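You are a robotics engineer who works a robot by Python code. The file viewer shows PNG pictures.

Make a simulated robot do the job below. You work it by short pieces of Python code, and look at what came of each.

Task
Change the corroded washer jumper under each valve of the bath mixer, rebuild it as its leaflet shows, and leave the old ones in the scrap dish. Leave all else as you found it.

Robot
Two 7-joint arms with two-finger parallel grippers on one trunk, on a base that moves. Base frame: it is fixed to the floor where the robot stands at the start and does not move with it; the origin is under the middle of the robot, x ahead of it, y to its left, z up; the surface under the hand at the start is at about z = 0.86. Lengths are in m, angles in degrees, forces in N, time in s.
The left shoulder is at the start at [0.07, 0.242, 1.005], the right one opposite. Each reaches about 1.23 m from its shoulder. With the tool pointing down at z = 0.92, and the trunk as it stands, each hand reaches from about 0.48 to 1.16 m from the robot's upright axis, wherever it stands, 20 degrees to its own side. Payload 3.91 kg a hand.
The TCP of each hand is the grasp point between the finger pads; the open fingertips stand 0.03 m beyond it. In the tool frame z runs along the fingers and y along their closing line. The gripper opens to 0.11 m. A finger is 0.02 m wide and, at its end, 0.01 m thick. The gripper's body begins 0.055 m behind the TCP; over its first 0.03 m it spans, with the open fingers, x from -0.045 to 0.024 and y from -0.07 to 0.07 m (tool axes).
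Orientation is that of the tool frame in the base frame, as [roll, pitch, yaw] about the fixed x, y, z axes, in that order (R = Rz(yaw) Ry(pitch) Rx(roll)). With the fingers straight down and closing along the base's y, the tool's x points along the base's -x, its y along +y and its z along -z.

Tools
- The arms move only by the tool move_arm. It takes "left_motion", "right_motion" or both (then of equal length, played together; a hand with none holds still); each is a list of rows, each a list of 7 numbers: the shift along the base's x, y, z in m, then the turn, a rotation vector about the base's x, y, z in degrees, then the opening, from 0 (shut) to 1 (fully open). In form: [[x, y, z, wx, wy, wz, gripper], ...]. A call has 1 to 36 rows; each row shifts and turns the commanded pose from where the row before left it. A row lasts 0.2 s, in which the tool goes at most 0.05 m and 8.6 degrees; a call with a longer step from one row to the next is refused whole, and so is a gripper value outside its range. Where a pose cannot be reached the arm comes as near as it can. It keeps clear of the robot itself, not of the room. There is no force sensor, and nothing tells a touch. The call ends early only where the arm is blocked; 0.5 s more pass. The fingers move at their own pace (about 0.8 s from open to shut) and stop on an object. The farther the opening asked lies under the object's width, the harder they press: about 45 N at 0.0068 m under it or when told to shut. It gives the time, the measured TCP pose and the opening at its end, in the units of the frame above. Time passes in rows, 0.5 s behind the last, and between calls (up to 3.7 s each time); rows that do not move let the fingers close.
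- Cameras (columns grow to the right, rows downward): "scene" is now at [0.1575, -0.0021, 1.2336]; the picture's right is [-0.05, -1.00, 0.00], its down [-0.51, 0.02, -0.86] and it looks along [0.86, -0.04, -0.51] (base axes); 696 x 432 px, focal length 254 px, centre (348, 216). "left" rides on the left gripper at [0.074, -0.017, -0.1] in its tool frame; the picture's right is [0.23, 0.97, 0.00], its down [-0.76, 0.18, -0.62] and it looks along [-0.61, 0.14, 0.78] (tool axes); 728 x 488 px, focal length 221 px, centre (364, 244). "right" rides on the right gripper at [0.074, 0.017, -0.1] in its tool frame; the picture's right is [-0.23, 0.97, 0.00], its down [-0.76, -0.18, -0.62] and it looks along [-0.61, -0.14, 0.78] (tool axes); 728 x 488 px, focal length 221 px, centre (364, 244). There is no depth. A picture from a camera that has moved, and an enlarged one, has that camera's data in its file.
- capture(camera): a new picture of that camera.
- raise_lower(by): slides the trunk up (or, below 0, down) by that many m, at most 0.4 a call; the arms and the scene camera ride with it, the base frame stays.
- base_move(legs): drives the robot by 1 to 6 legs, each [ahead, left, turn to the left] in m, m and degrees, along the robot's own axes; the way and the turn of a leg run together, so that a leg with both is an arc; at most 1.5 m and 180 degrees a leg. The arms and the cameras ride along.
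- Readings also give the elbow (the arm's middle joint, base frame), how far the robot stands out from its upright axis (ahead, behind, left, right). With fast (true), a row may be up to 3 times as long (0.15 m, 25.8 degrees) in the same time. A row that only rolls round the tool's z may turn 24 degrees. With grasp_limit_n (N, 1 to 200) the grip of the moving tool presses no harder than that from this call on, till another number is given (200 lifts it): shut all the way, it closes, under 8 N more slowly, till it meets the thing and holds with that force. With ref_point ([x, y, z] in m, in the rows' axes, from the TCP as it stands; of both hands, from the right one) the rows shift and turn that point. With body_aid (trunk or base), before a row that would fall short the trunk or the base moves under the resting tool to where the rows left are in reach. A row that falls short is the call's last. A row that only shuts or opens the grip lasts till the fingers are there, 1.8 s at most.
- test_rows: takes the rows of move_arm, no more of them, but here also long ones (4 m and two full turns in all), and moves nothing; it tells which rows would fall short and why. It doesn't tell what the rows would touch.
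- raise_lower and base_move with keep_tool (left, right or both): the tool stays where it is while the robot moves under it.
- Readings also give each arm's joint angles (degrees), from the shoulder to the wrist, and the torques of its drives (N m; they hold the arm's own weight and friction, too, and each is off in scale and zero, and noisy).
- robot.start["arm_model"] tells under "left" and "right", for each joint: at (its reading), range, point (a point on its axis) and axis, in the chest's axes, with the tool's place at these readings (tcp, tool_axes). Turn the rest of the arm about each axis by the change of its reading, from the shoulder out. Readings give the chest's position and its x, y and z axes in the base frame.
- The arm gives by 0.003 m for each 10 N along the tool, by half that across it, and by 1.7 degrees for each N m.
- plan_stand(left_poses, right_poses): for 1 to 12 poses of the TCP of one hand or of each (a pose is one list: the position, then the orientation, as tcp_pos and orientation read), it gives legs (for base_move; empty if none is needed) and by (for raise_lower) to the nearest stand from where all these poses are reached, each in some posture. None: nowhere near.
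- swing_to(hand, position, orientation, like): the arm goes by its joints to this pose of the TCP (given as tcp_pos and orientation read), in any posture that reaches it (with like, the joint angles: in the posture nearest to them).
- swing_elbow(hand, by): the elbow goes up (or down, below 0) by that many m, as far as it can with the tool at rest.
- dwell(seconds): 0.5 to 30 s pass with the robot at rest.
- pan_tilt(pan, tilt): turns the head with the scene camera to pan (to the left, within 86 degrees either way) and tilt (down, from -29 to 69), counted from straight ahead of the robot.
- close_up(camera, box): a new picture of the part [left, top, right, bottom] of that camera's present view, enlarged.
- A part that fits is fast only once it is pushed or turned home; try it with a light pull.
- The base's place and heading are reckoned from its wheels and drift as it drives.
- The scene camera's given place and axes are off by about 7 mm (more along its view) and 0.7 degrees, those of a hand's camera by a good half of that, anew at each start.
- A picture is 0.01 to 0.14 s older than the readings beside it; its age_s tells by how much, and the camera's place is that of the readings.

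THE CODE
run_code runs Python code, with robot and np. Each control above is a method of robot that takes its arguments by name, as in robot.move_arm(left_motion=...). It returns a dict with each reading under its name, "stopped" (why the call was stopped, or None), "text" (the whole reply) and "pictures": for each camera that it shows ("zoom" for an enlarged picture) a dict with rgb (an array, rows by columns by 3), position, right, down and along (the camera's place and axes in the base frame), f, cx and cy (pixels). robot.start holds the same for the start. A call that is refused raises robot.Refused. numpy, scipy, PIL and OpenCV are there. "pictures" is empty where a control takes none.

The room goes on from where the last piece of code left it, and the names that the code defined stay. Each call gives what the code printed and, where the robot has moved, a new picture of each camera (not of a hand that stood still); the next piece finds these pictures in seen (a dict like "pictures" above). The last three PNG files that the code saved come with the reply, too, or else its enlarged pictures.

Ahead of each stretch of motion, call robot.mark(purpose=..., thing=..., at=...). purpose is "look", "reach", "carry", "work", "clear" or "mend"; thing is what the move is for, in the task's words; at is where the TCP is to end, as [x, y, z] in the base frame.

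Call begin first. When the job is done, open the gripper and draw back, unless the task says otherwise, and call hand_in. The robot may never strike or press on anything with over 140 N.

Request:
begin()

```text
The code runs in /workdir/runs/start0.
clock: 0.0
left_tcp_pos: [0.6123, 0.4332, 1.0998]
left_orientation: [180.0, -0.1, -179.9]
left_grip_width: 0.1096
left_joint angles: [104.5, 70.1, -73.0, 113.4, 107.7, -115.4, 48.1]
left_joint torques: [27.24, -8.05, 14.3, -4.85, 0.28, 0.11, 0.16]
left_elbow: [0.2757, 0.7375, 1.0711]
right_tcp_pos: [0.627, -0.1348, 1.17]
right_orientation: [-179.9, -0.1, 180.0]
right_grip_width: 0.1102
right_joint angles: [105.9, 40.0, -67.8, 109.4, -66.1, 115.2, -102.8]
right_joint torques: [51.82, -6.23, 13.03, -3.73, 0.69, -0.13, 0.36]
right_elbow: [0.4893, -0.5628, 1.1376]
trunk travel left (down, up): [-0.45, 0.49]
robot x, y, heading: [-0.0006, 0.0001, 0.1]
stands out: [0.682, 0.27, 0.83, 0.652]
chest position: [0.0088, 0.0021, 1.0051]
chest axes: [[1.0, 0.0, -0.0083], [0.0, 1.0, -0.0019], [0.0083, 0.0019, 1.0]]
head pan, tilt: [-2.6, 30.5]
at 0 s; pictures: scene, right, left
```

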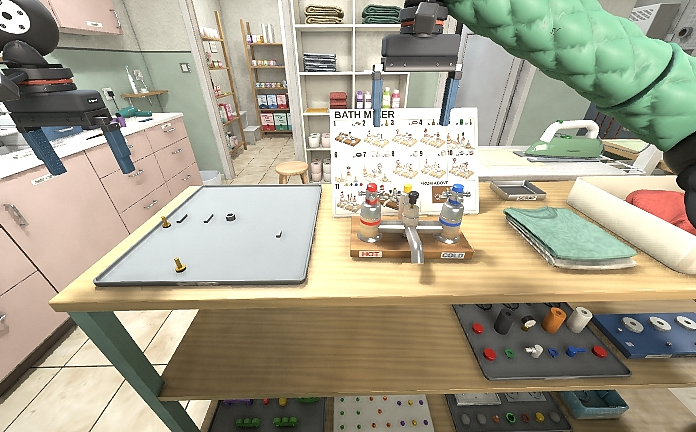

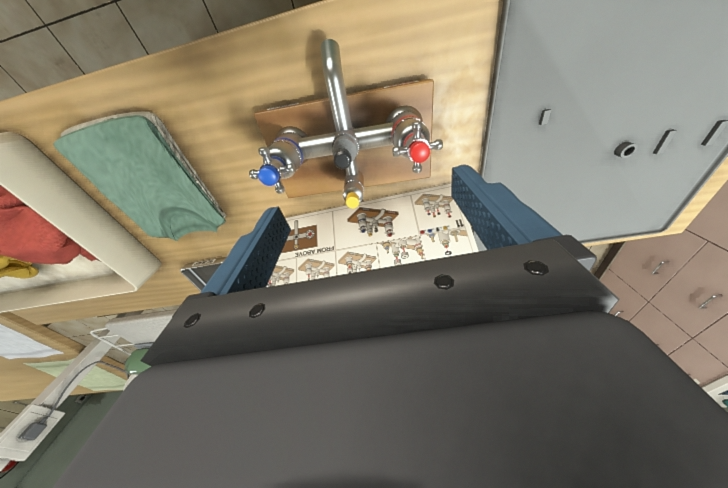

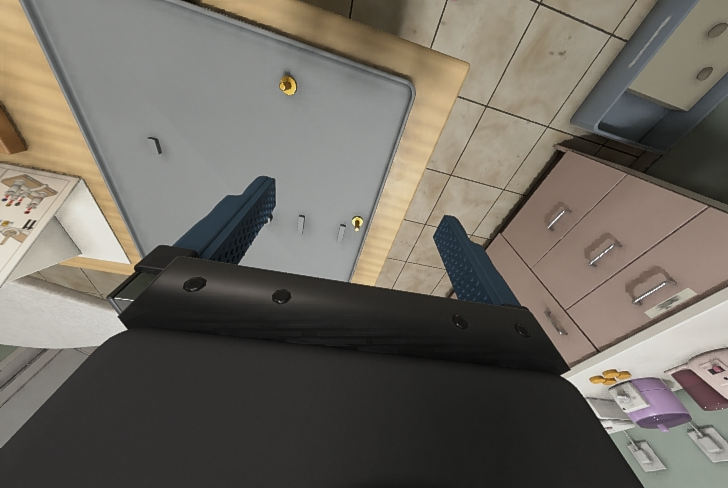

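```python
from PIL import Image
import json
def save(p,name,scale=1):
    im=Image.fromarray(np.asarray(p['rgb']).astype(np.uint8))
    if scale!=1: im=im.resize((int(im.width*scale),int(im.height*scale)),Image.LANCZOS)
    im.save(name)
r=robot.close_up(camera='scene',box=[325,100,485,220])
print(r['text']); z=r['pictures']['zoom']; print(z['rgb'].shape, z['f'])
save(z,'a.png',1.5)
print(robot.start.keys())
print(robot.start['arm_model'])
```

```text
3.60 times; it has an f, cx and cy of its own
(432, 696, 3) 914.9
dict_keys(['stopped', 'text', 'clock', 'left_tcp_pos', 'left_orientation', 'left_grip_width', 'left_joint angles', 'left_joint torques', 'left_elbow', 'right_tcp_pos', 'right_orientation', 'right_grip_width', 'right_joint angles', 'right_joint torques', 'right_elbow', 'trunk travel left (down, up)', 'robot x, y, heading', 'stands out', 'chest position', 'chest axes', 'head pan, tilt', 'pictures', 'arm_model'])
{'left': {'at': [104.49, 70.13, -73.05, 113.41, 107.68, -115.36, 48.06], 'range': [[-66.0, 170.0], [-23.0, 147.0], [-147.0, 147.0], [2.0, 144.0], [-164.0, 164.0], [-115.0, 115.0], [-172.0, 172.0]], 'point': [[0.0616, 0.154, 0.0015], [0.0616, 0.2406, 0.0017], [0.1149, 0.3932, 0.0162], [0.2687, 0.737, 0.0692], [0.3871, 0.6568, 0.1494], [0.59, 0.4283, 0.2973], [0.5909, 0.4285, 0.2423]], 'axis': [[0.0, -1.0, -0.0019], [-0.2583, -0.0018, 0.9661], [-0.3284, -0.9403, -0.0896], [0.512, -0.0975, -0.8534], [-0.5979, 0.6729, -0.4356], [-0.7431, -0.669, -0.0135], [-0.0156, -0.0029, 0.9999]], 'slides': [False, False, False, False, False, False, False], 'tcp': [0.593, 0.4289, 0.1073], 'tool_axes': [[-0.9999, -0.0009, -0.0156], [-0.0009, 1.0, 0.0029], [0.0156, 0.0029, -0.9999]]}, 'right': {'at': [105.92, 40.01, -67.77, 109.42, -66.06, 115.17, -102.78], 'range': [[-66.0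, 170.0], [-23.0, 147.0], [-147.0, 147.0], [2.0, 144.0], [-164.0, 164.0], [-115.0, 115.0], [-172.0, 172.0]], 'point': [[0.0616, -0.1577, 0.001], [0.0616, -0.2444, 0.0008], [0.1808, -0.3487, 0.0357], [0.4762, -0.566, 0.1368], [0.5386, -0.439, 0.2197], [0.6042, -0.1397, 0.3658], [0.6051, -0.1396, 0.3108]], 'axis': [[0.0, -1.0, -0.0019], [0.2822, 0.0018, -0.9593], [0.7348, -0.6433, 0.215], [-0.4946, -0.2913, 0.8188], [0.1934, 0.8816, 0.4305], [-0.9751, 0.2212, -0.0147], [0.0157, 0.0024, -0.9999]], 'slides': [False, False, False, False, False, False, False], 'tcp': [0.6072, -0.1392, 0.1758], 'tool_axes': [[-0.9999, 0.0, -0.0157], [0.0, 1.0, 0.0024], [0.0157, 0.0024, -0.9999]]}}
at 0 s; pictures: a.png
```

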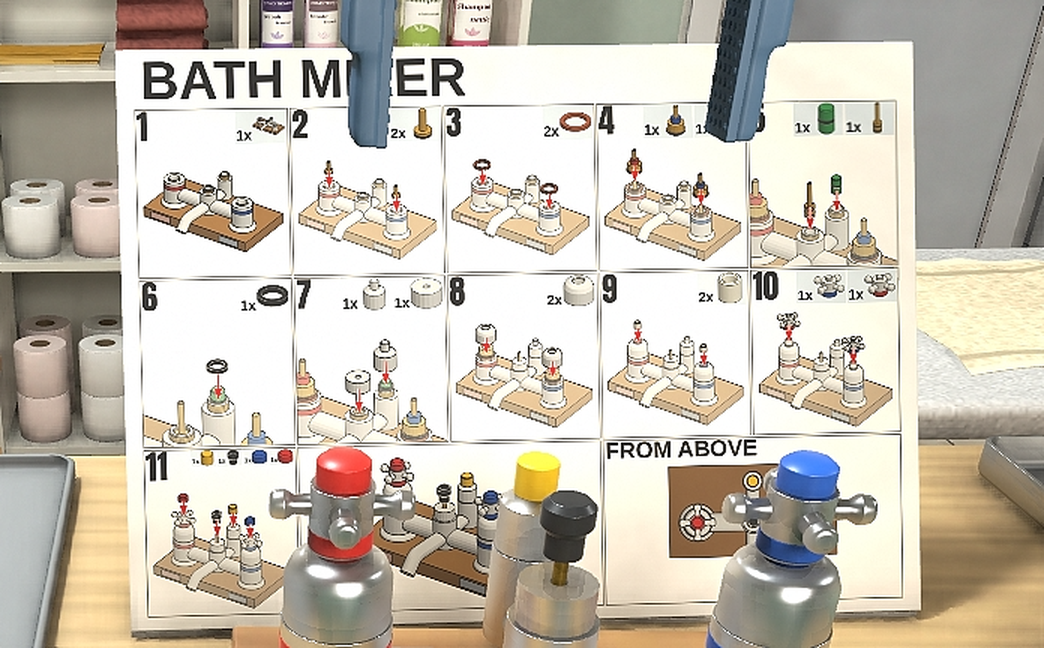

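```python
def zoom(cam,box,name,scale=1.5):
    r=robot.close_up(camera=cam,box=box); z=r['pictures']['zoom']; save(z,name,scale); return z
zoom('scene',[330,117,410,167],'a.png',2)
zoom('scene',[400,117,480,167],'b.png',2)
zoom('scene',[330,148,410,198],'c.png',2)
```

```text
at 0 s; pictures: a.png, b.png, c.png
```

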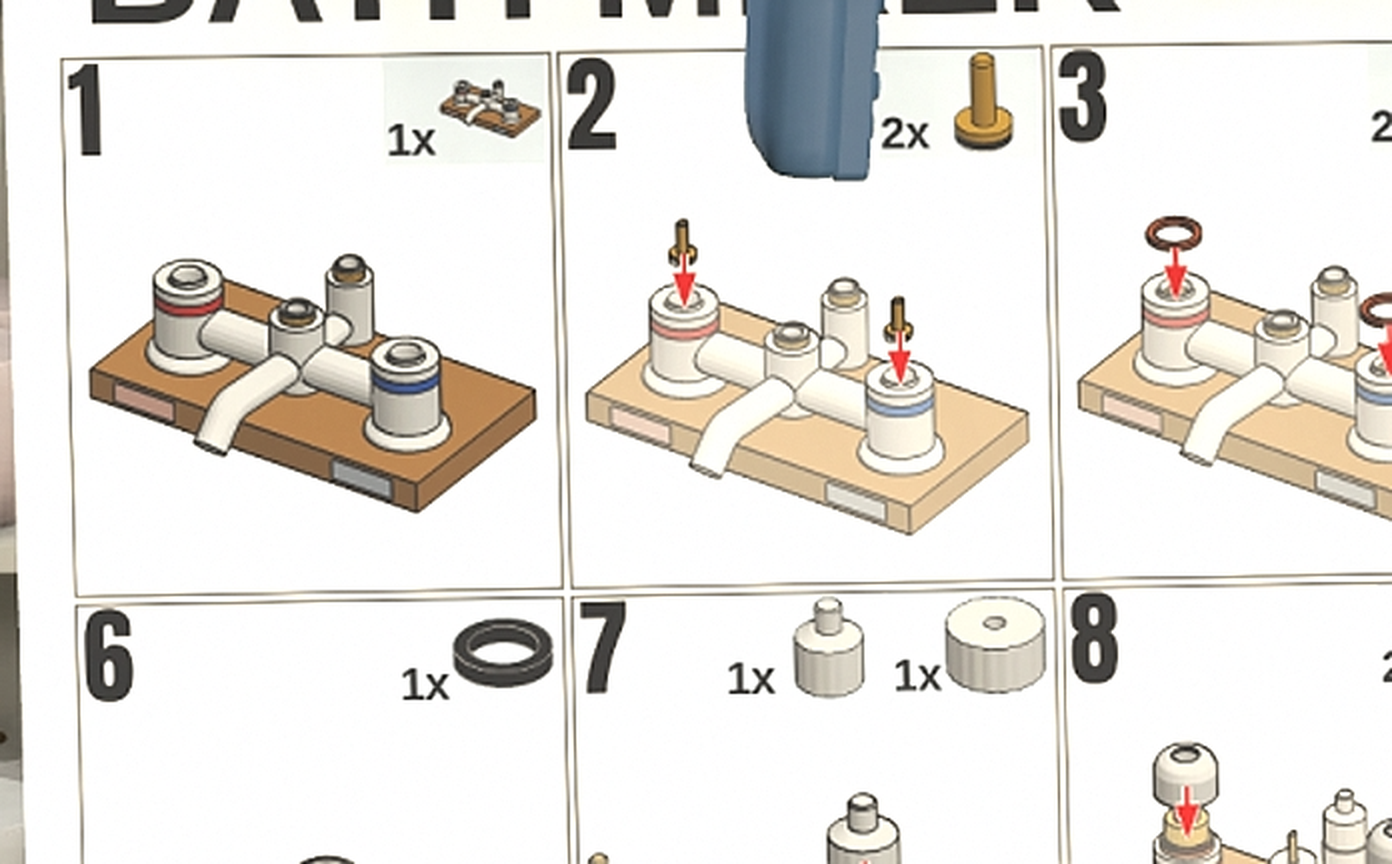

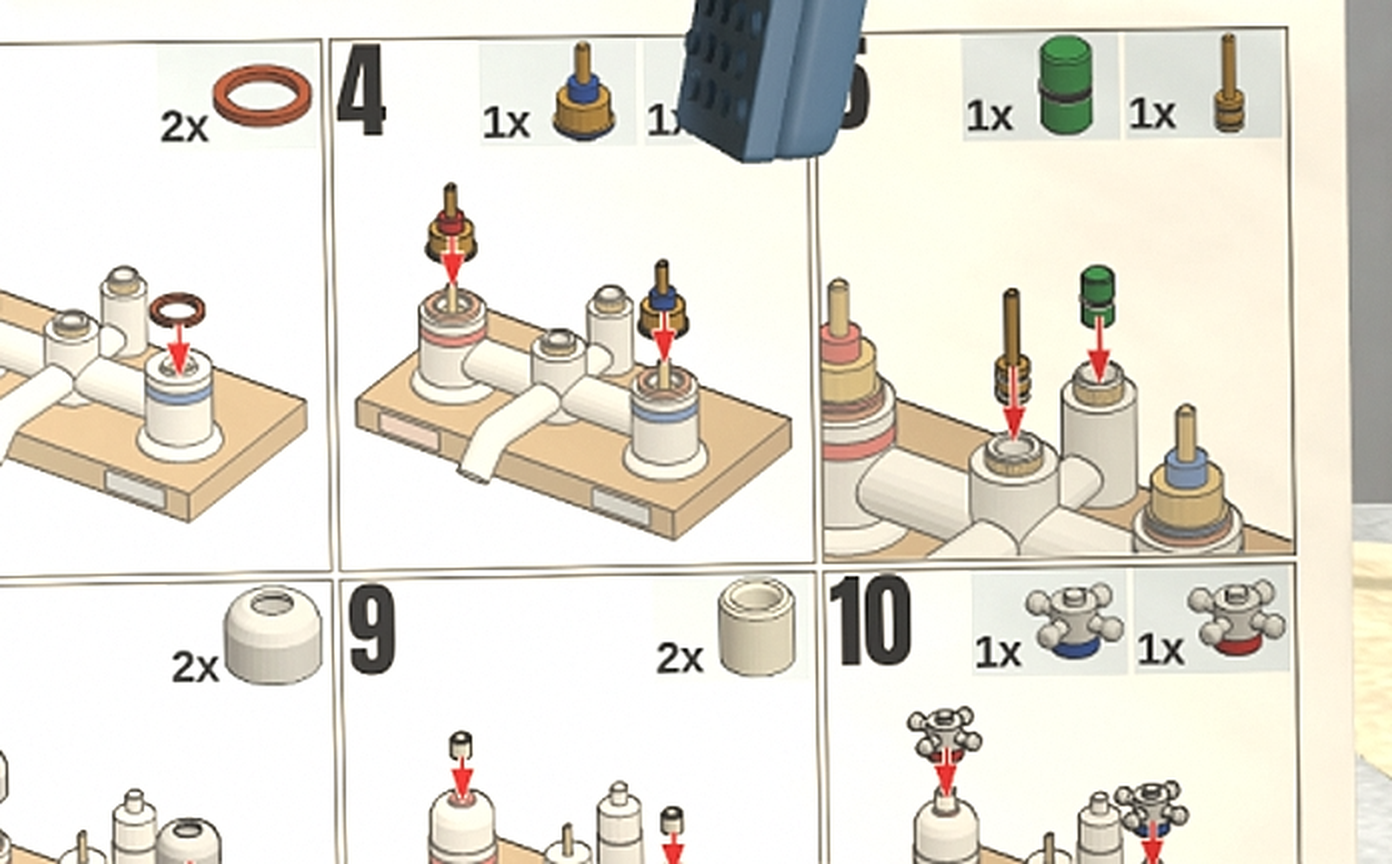

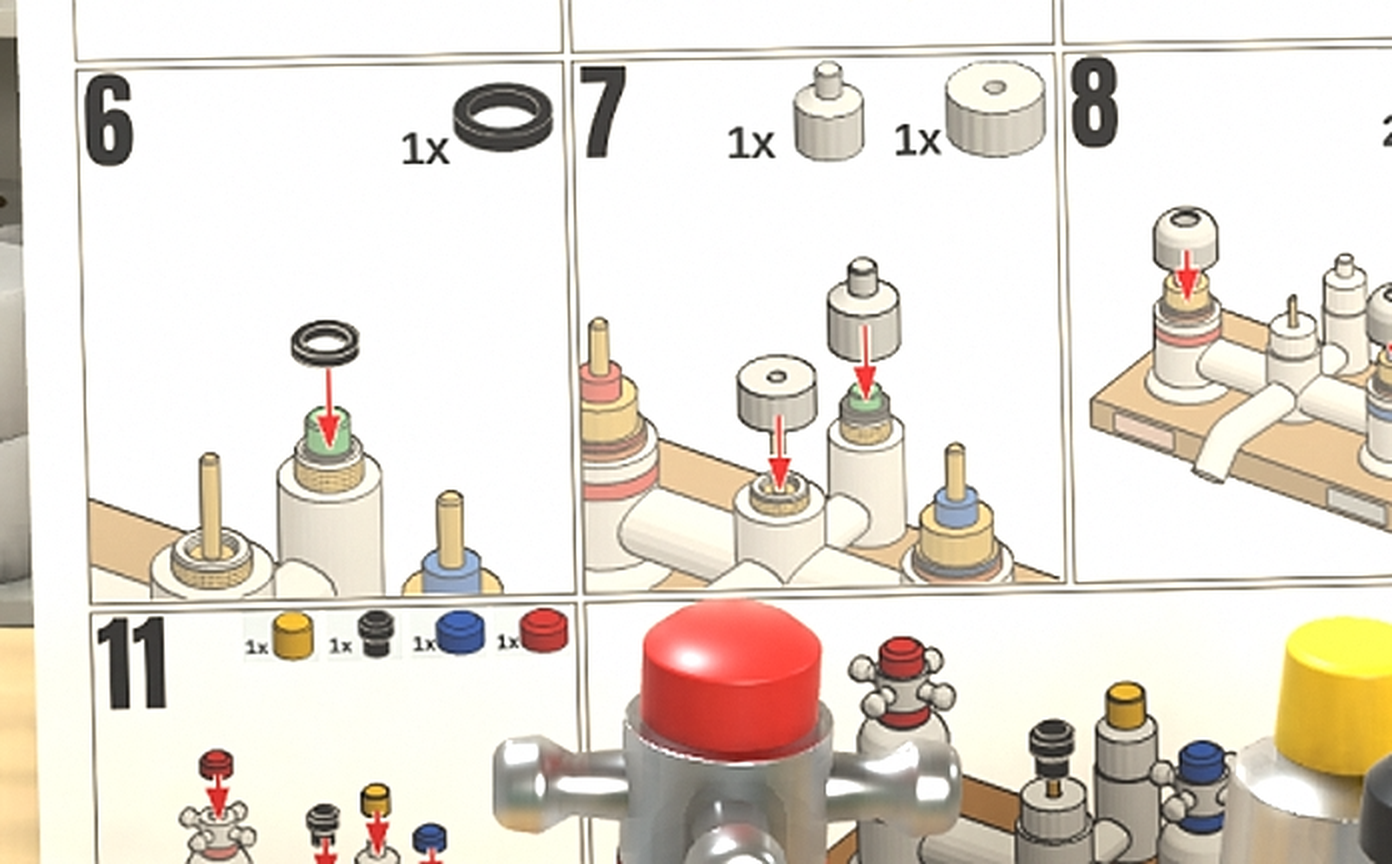

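```python
zoom('scene',[400,145,480,195],'a.png',2)
zoom('scene',[345,175,485,268],'b.png',2)
zoom('scene',[140,190,300,290],'c.png',2)
```

```text
at 0 s; pictures: a.png, b.png, c.png
```

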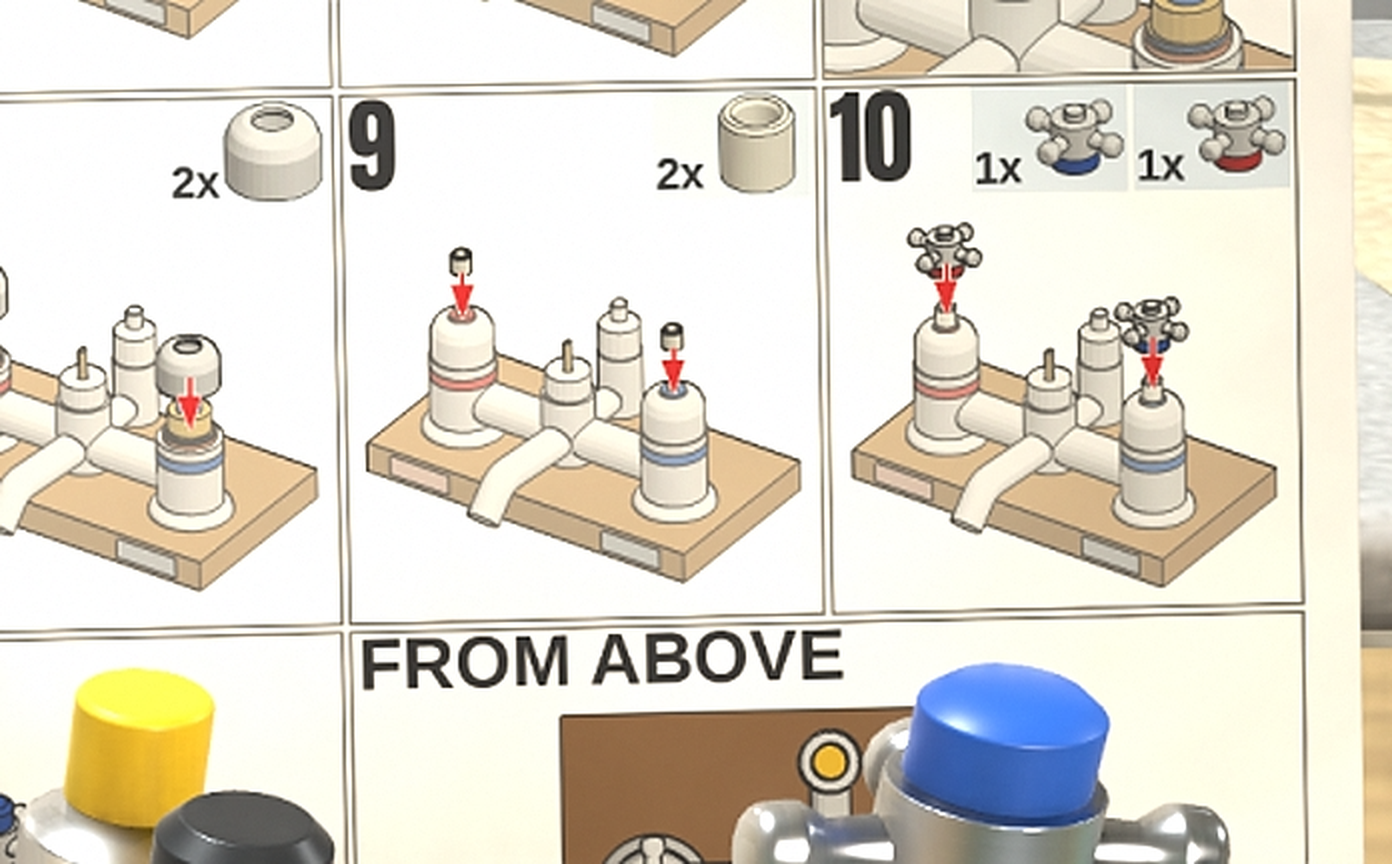

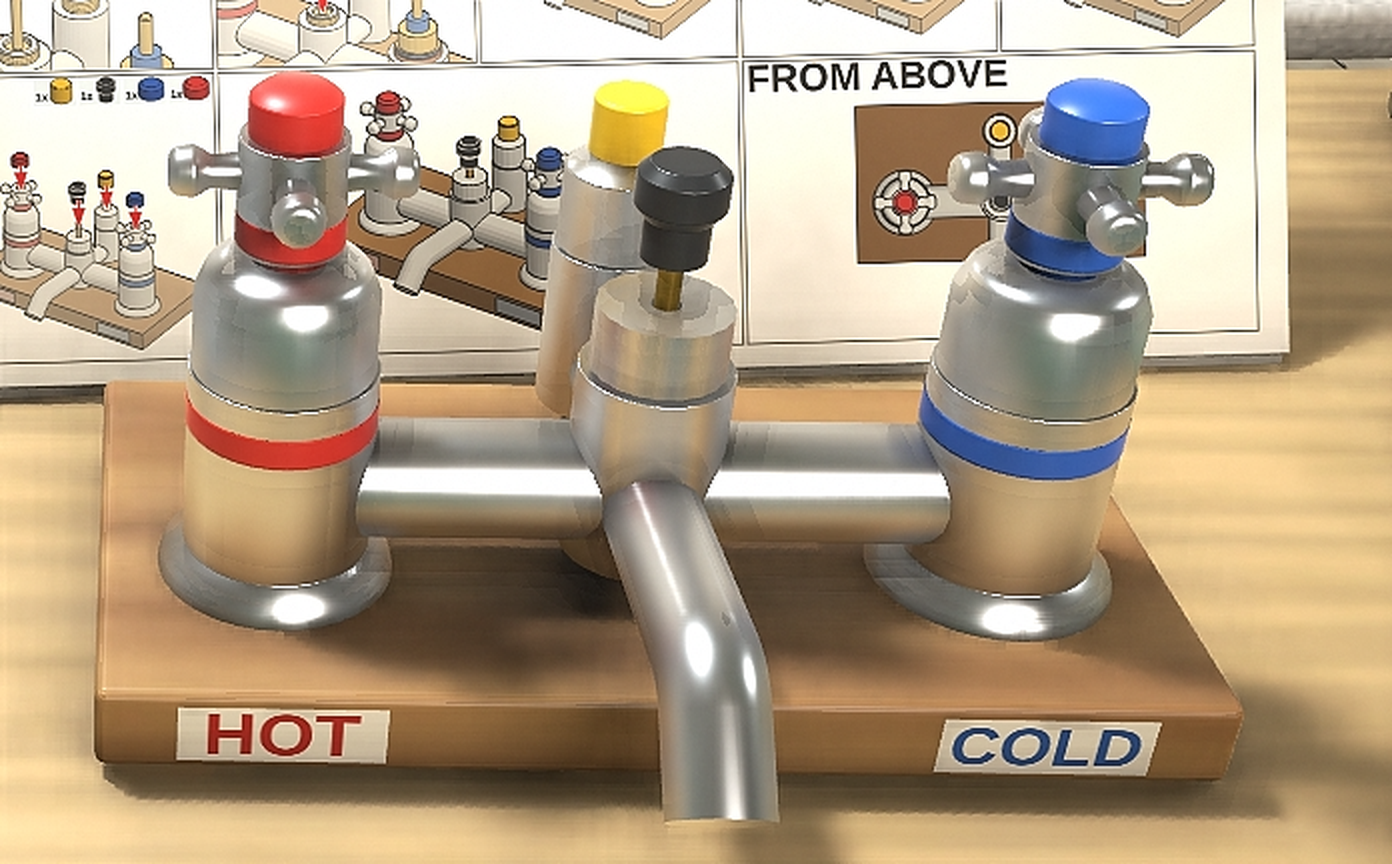

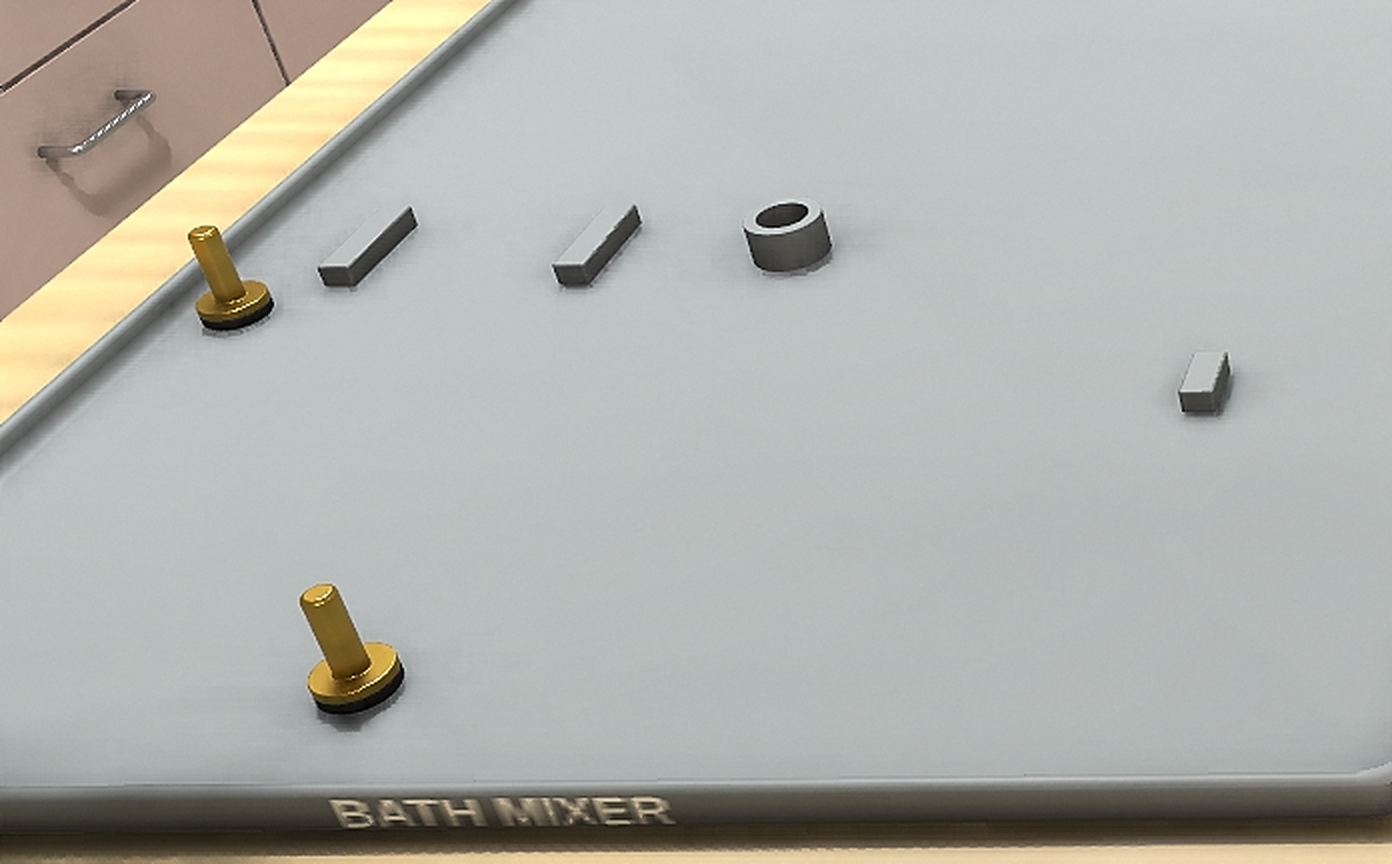

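```python
S0=robot.start['pictures']
for k,p in S0.items(): print(k,{a:(np.round(b,4).tolist() if a!='rgb' else b.shape) for a,b in p.items()})
zR1=zoom('right',[240,90,450,230],'a.png',2)
zR2=zoom('right',[270,180,480,290],'b.png',2)
zS=zoom('scene',[470,165,570,225],'c.png',1.5)
```

```text
scene {'position': [0.1575, -0.0021, 1.2336], 'right': [-0.0455, -0.999, 0.0022], 'down': [-0.5138, 0.0215, -0.8576], 'along': [0.8567, -0.0402, -0.5142], 'f': 254.1, 'cx': 348.0, 'cy': 216.0, 'age_s': 0.021, 'rgb': (432, 696, 3)}
right {'position': [0.5526, -0.1167, 1.2695], 'right': [0.2252, 0.9743, -0.0023], 'down': [0.7627, -0.1749, 0.6226], 'along': [0.6062, -0.1419, -0.7826], 'f': 221.1, 'cx': 364.0, 'cy': 244.0, 'age_s': 0.035, 'rgb': (488, 728, 3)}
left {'position': [0.5379, 0.415, 1.1992], 'right': [-0.2284, 0.9735, -0.0014], 'down': [0.7618, 0.1795, 0.6224], 'along': [0.6062, 0.141, -0.7827], 'f': 221.1, 'cx': 364.0, 'cy': 244.0, 'age_s': 0.018, 'rgb': (488, 728, 3)}
at 0 s; pictures: a.png, b.png, c.png
```

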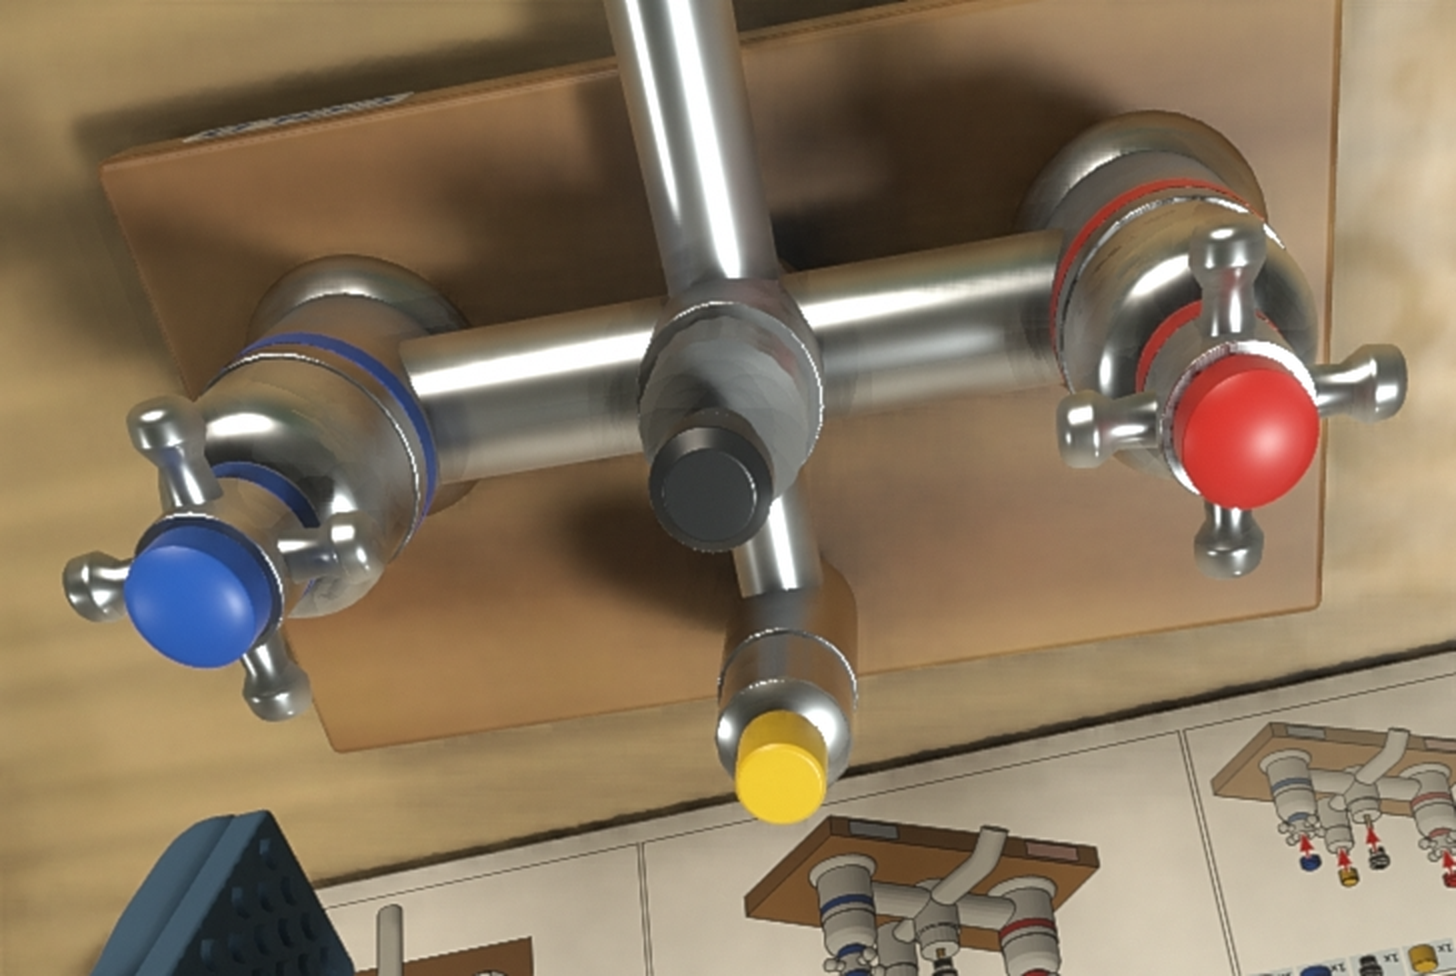

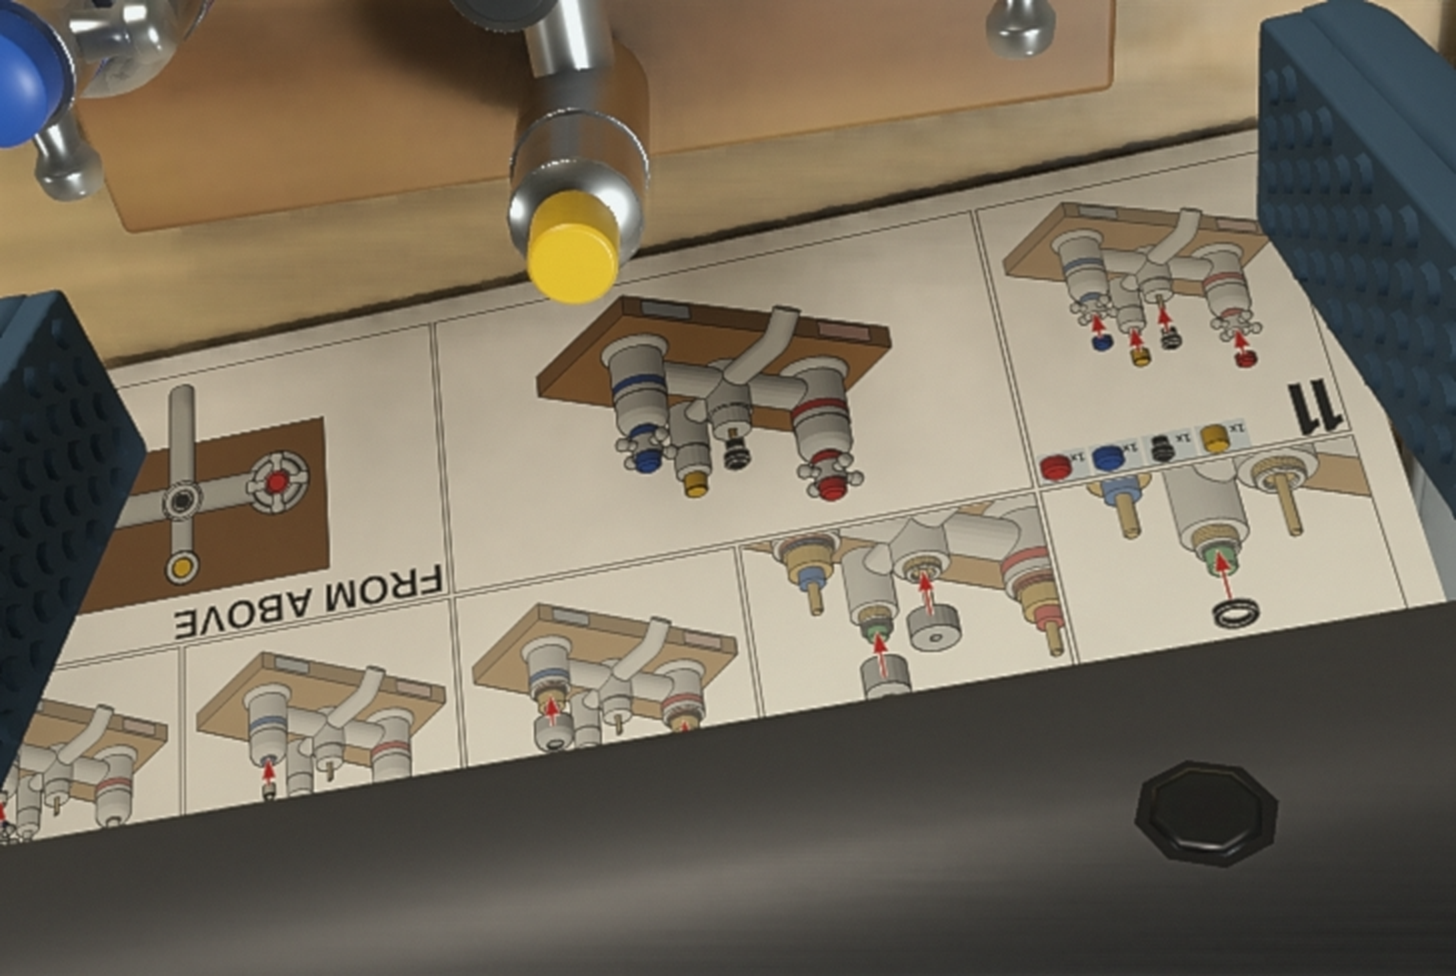

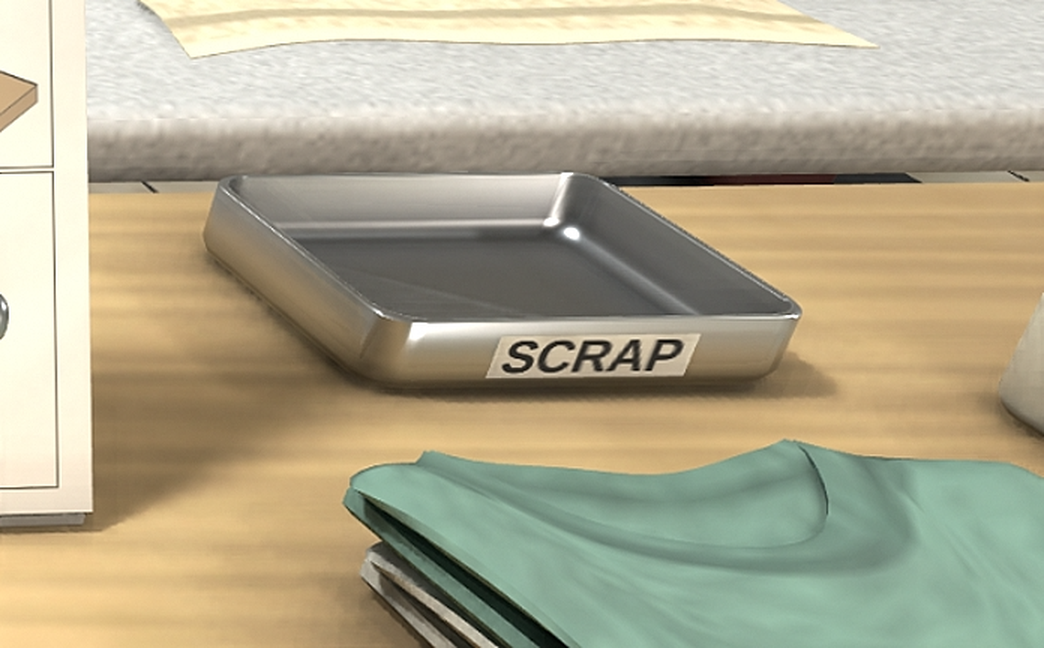

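```python
from scipy.spatial.transform import Rotation as Rot
from scipy.optimize import least_squares
import cv2
np.set_printoptions(precision=4,suppress=True,linewidth=150)
def ray(p,u,v):
    d=np.array(p['along'])+np.array(p['right'])*(u-p['cx'])/p['f']+np.array(p['down'])*(v-p['cy'])/p['f']
    return np.array(p['position'],float),d/np.linalg.norm(d)
def onz(p,u,v,z):
    o,d=ray(p,u,v); return o+d*(z-o[2])/d[2]
def proj(p,X):
    d=np.array(X,float)-np.array(p['position']); a=d@np.array(p['along'])
    return np.stack([p['cx']+p['f']*(d@np.array(p['right']))/a,p['cy']+p['f']*(d@np.array(p['down']))/a],-1)
def tri(*obs):
    A=np.zeros((3,3));b=np.zeros(3);rs=[ray(*o) for o in obs]
    for o,d in rs:
        M=np.eye(3)-np.outer(d,d);A+=M;b+=M@o
    X=np.linalg.solve(A,b)
    return X,[round(float(np.linalg.norm(np.cross(X-o,d))),4) for o,d in rs]
zS1=zoom('scene',[345,175,485,268],'b.png',2)
for n,a,b in [('red',(297,92),(1250,438)),('blue',(1097,100),(190,606)),('yellow',(631,98),(780,780)),('black',(685,166),(708,494)),('boardFL',(98,695),None),('boardFR',(1242,712),(103,168)),('boardBL',(105,383),(1319,606))]:
    if b: print(n,tri((zS1,a[0]/2,a[1]/2),(zR1,b[0]/2,b[1]/2)))
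sc=S0['scene'];L=S0['left']
print('J1',tri((sc,180.5,268),(L,288,84)),onz(sc,180.5,268,0.868))
print('J2',tri((sc,166.5,224),(L,357.5,222)),onz(sc,166.5,224,0.868))
print('bar',tri((sc,278.5,233.5),(L,155,145)))
print('tableFL',tri((sc,49,303),(L,470,64)))
for n,u,v in [('trayFL',95,283),('trayFR',306,281),('trayBR',321,185),('trayBL',200,186),('leafL',333,218),('leafR',479,214),('scrap',518,194),('ring',230,219),('towel',505,215),('towel',545,262)]:
    print(n,onz(sc,u,v,0.862))
zL=zoom('left',[120,50,400,250],'a.png',2)
```

```text
red (array([ 0.6364, -0.0739,  1.0196]), [0.0001, 0.0001])
blue (array([ 0.6237, -0.249 ,  1.0202]), [0.0, 0.0])
yellow (array([ 0.6913, -0.1659,  0.9919]), [0.0001, 0.0001])
black (array([ 0.6307, -0.1619,  1.0025]), [0.0001, 0.0001])
boardFR (array([ 0.5676, -0.2877,  0.8928]), [0.0004, 0.0004])
boardBL (array([ 0.7244, -0.0377,  0.8924]), [0.0002, 0.0002])
J1 (array([0.5733, 0.3283, 0.8666]), [0.0008, 0.0008]) [0.5709 0.3273 0.868 ]
J2 (array([0.7481, 0.4527, 0.8673]), [0.001, 0.001]) [0.7456 0.4519 0.868 ]
bar (array([0.6878, 0.147 , 0.8687]), [0.0001, 0.0001])
tableFL (array([0.5049, 0.5395, 0.8499]), [0.0006, 0.0006])
trayFL [0.5411 0.4784 0.862 ]
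trayFR [0.5285 0.0639 0.862 ]
trayBR [0.9956 0.0553 0.862 ]
trayBL [1.0042 0.4815 0.862 ]
leafL [0.7675 0.0114 0.862 ]
leafR [ 0.772  -0.4097  0.862 ]
scrap [ 0.8954 -0.6042  0.862 ]
ring [0.7741 0.2978 0.862 ]
towel [ 0.7633 -0.4817  0.862 ]
towel [ 0.5629 -0.4533  0.862 ]
at 0 s; pictures: b.png, a.png
```

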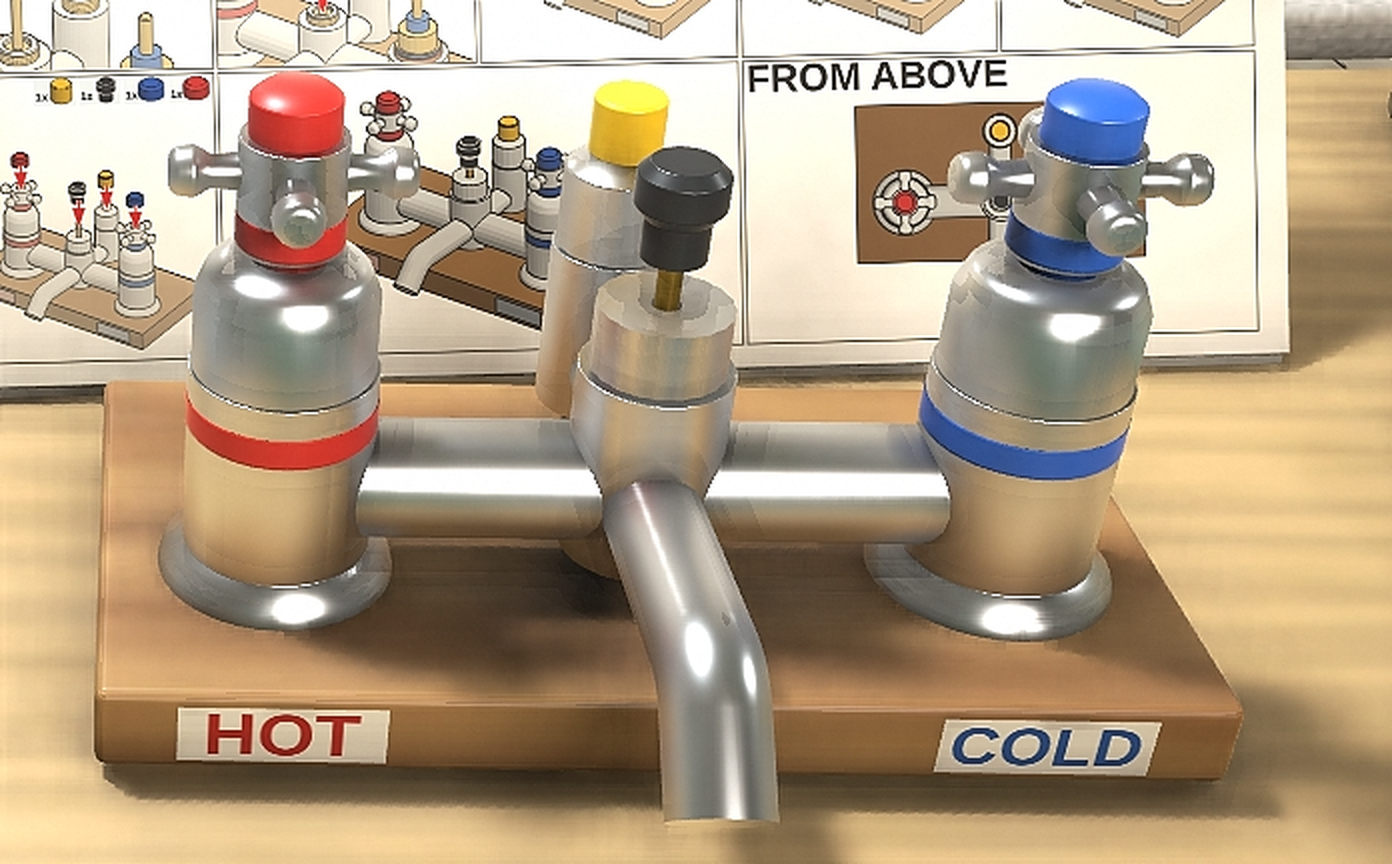

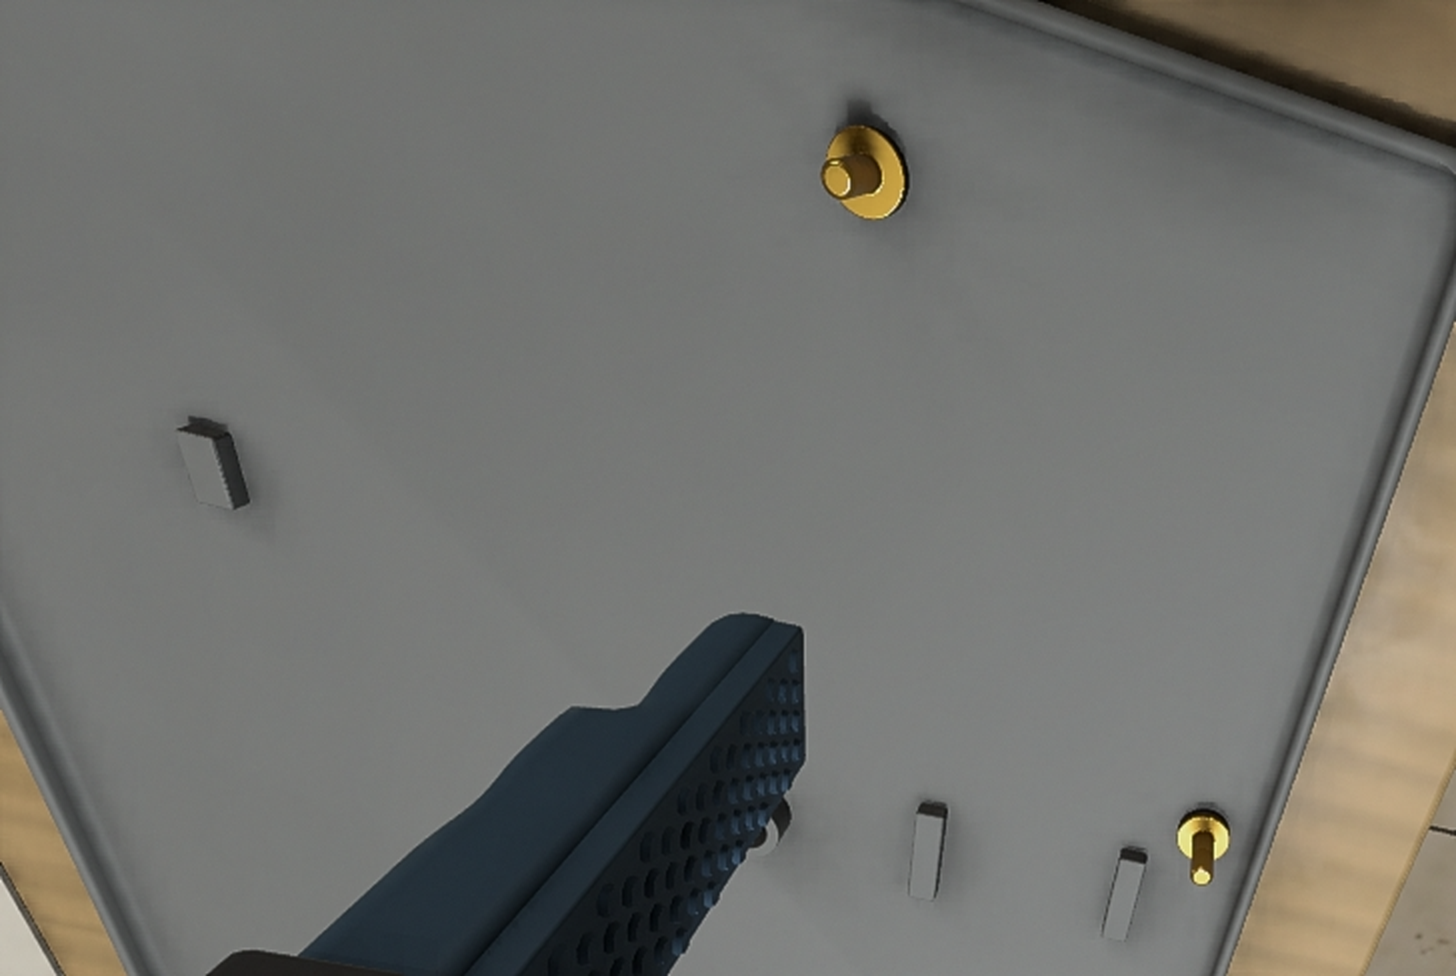

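```python
from PIL import ImageDraw
def circ(c,r,z,n=90):
    t=np.linspace(0,2*np.pi,n); return np.stack([c[0]+r*np.cos(t),c[1]+r*np.sin(t),np.full(n,z)],1)
def overlay(p,curves,name,scale=2,crop=None):
    im=Image.fromarray(np.asarray(p['rgb']).astype(np.uint8)); im=im.resize((int(im.width*scale),int(im.height*scale)),Image.LANCZOS)
    d=ImageDraw.Draw(im)
    for i,c in enumerate(curves):
        uv=proj(p,c)*scale
        for q in np.atleast_2d(uv): d.ellipse([q[0]-1,q[1]-1,q[0]+1,q[1]+1],fill=['lime','magenta','cyan','yellow'][i%4])
    if crop: im=im.crop(crop)
    im.save(name)
def sil(p,u,v,c):
    # ray closest approach to vertical axis c: radius, z
    o,d=ray(p,u,v); t=((np.array(c[:2])-o[:2])@d[:2])/(d[:2]@d[:2]); X=o+t*d
    return round(float(np.linalg.norm(X[:2]-c[:2])),4),round(float(X[2]),4)
def front(p,u,v,c,r):
    o,d=ray(p,u,v); a=d[:2]@d[:2]; e=o[:2]-np.array(c[:2]); b=e@d[:2]; cc=e@e-r*r
    t=(-b-np.sqrt(max(b*b-a*cc,0)))/a; return round(float((o+t*d)[2]),4)
H=np.array([0.6364,-0.0739]);C=np.array([0.6237,-0.249])
for n,u,v in [('capL',249,110),('capR',345,110),('hubL',239,150),('hubR',351,150),('armL',167,168),('armR',421,172),('collL',236,235),('collR',346,235),('domeL',191,340),('domeR',381,340),('bodyL',184,500)]:
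    print(n,sil(zS1,u/2,v/2,H))
for n,u,v,r in [('cap top edge',297,116,0.0098),('cap bot',297,155,0.0098),('hub top',297,160,0.0115),('collar top',270,238,0.0115),('collar bot',292,264,0.0115),('dome bot',288,410,0.021),('band top',286,440,0.0215),('band bot',286,470,0.0215)]:
    print(n,front(zS1,u/2,v/2,H,r))
zH=zoom('scene',[340,176,400,246],'a.png',2)
zoom('scene',[380,117,440,155],'b.png',2)
```

```text
capL (0.0104, 1.0148)
capR (0.0109, 1.0159)
hubL (0.0122, 1.005)
hubR (0.0128, 1.0063)
armL (0.0283, 1.0003)
armR (0.0287, 1.0023)
collL (0.0121, 0.9835)
collR (0.013, 0.9849)
domeL (0.0216, 0.9554)
domeR (0.0228, 0.9582)
bodyL (0.0221, 0.91)
cap top edge 1.0182
cap bot 1.0089
hub top 1.0085
collar top 0.9885
collar bot 0.9826
dome bot 0.9498
band top 0.9419
band bot 0.9337
at 0 s; pictures: a.png, b.png
```

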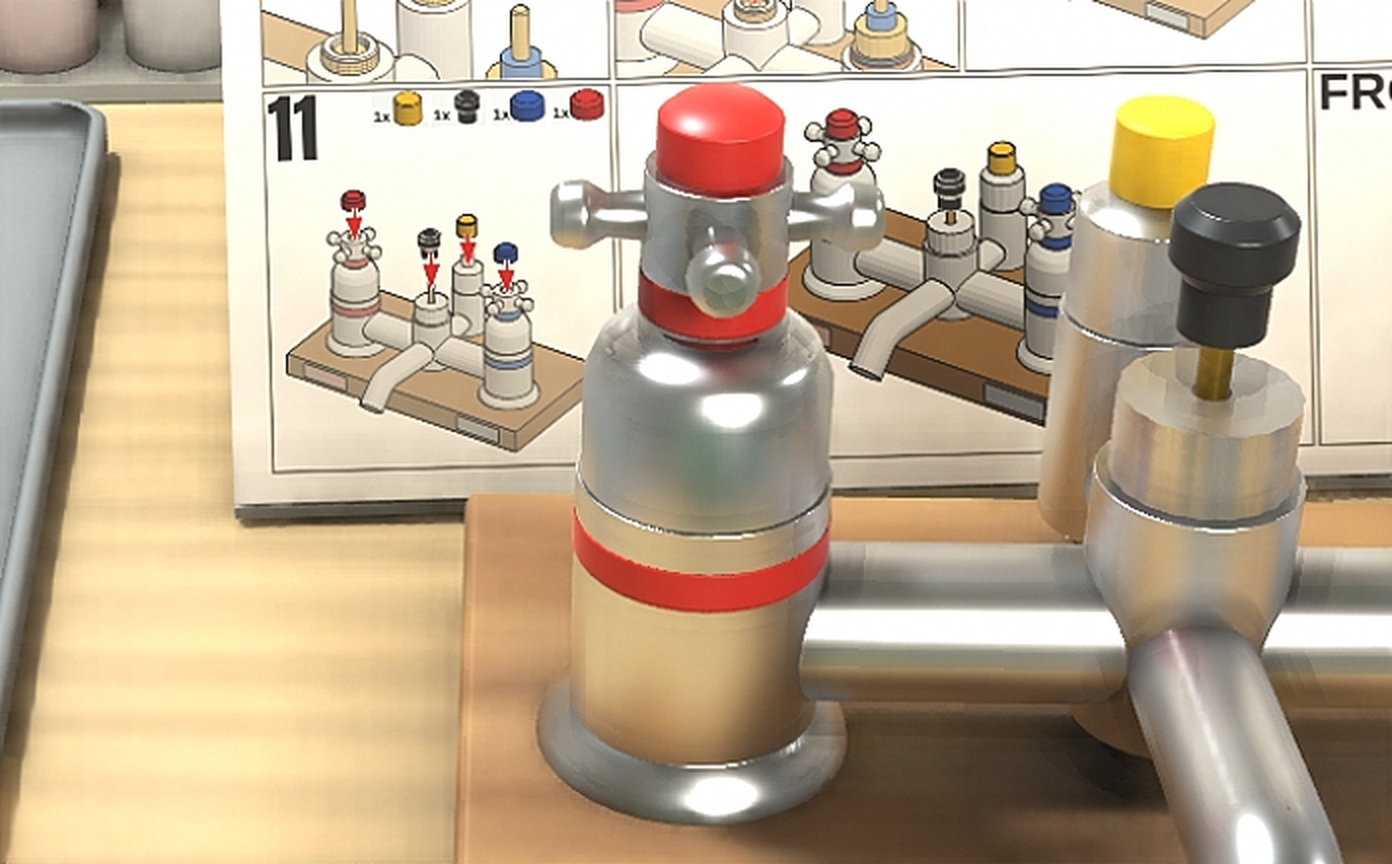

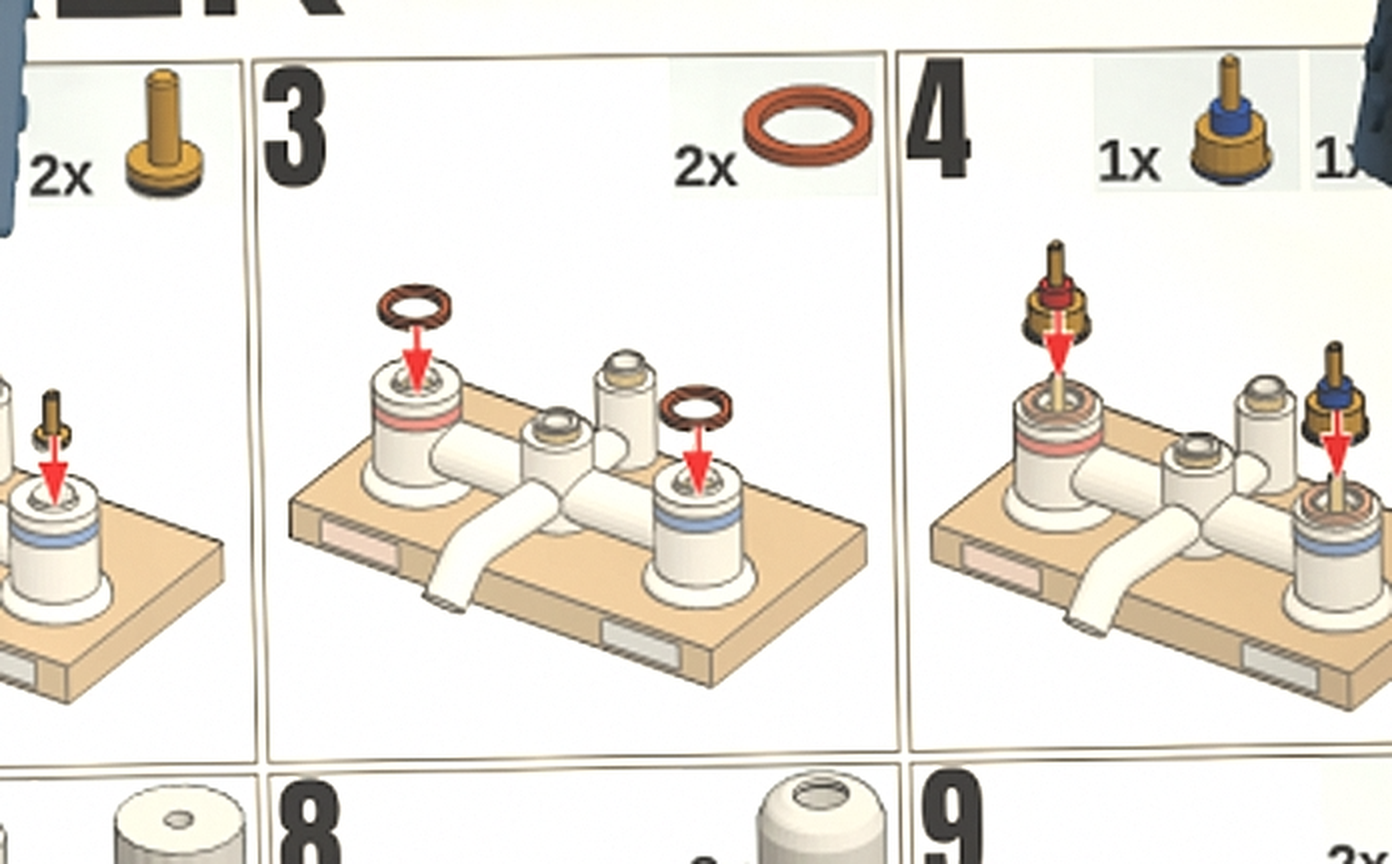

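```python
def Rm(o): return Rot.from_euler('xyz',o,degrees=True).as_matrix()
st=robot.start
def toolpts(rd,hand,pts): return np.array(rd[hand+'_tcp_pos'])+np.array(pts)@Rm(rd[hand+'_orientation']).T
def tips(w): return [[sx*0.01,sy*w/2,0.03] for sy in(-1,1) for sx in(-1,1)]
FR={}
for nm,box in [('a',[215,195,325,269]),('b',[420,150,530,224])]:
    z=robot.close_up(camera='right',box=box)['pictures']['zoom']; FR[nm]=z
    overlay(z,[toolpts(st,'right',tips(0.1102))],nm+'.png',1.5)
    print(proj(z,toolpts(st,'right',tips(0.1102)))*1.5, z['f'],z['cx'],z['cy'])
```

```text
[[ 776.4105  438.5316]
 [ 654.6252  213.7289]
 [2296.5248  145.8233]
 [2297.4362 -131.0484]] 1457.8 983.9 323.1
[[-1251.4395   883.7316]
 [-1373.2248   658.9289]
 [  268.6748   591.0233]
 [  269.5862   314.1516]] 1457.8 -368.0 619.9
at 0 s; pictures: a.png, b.png
```

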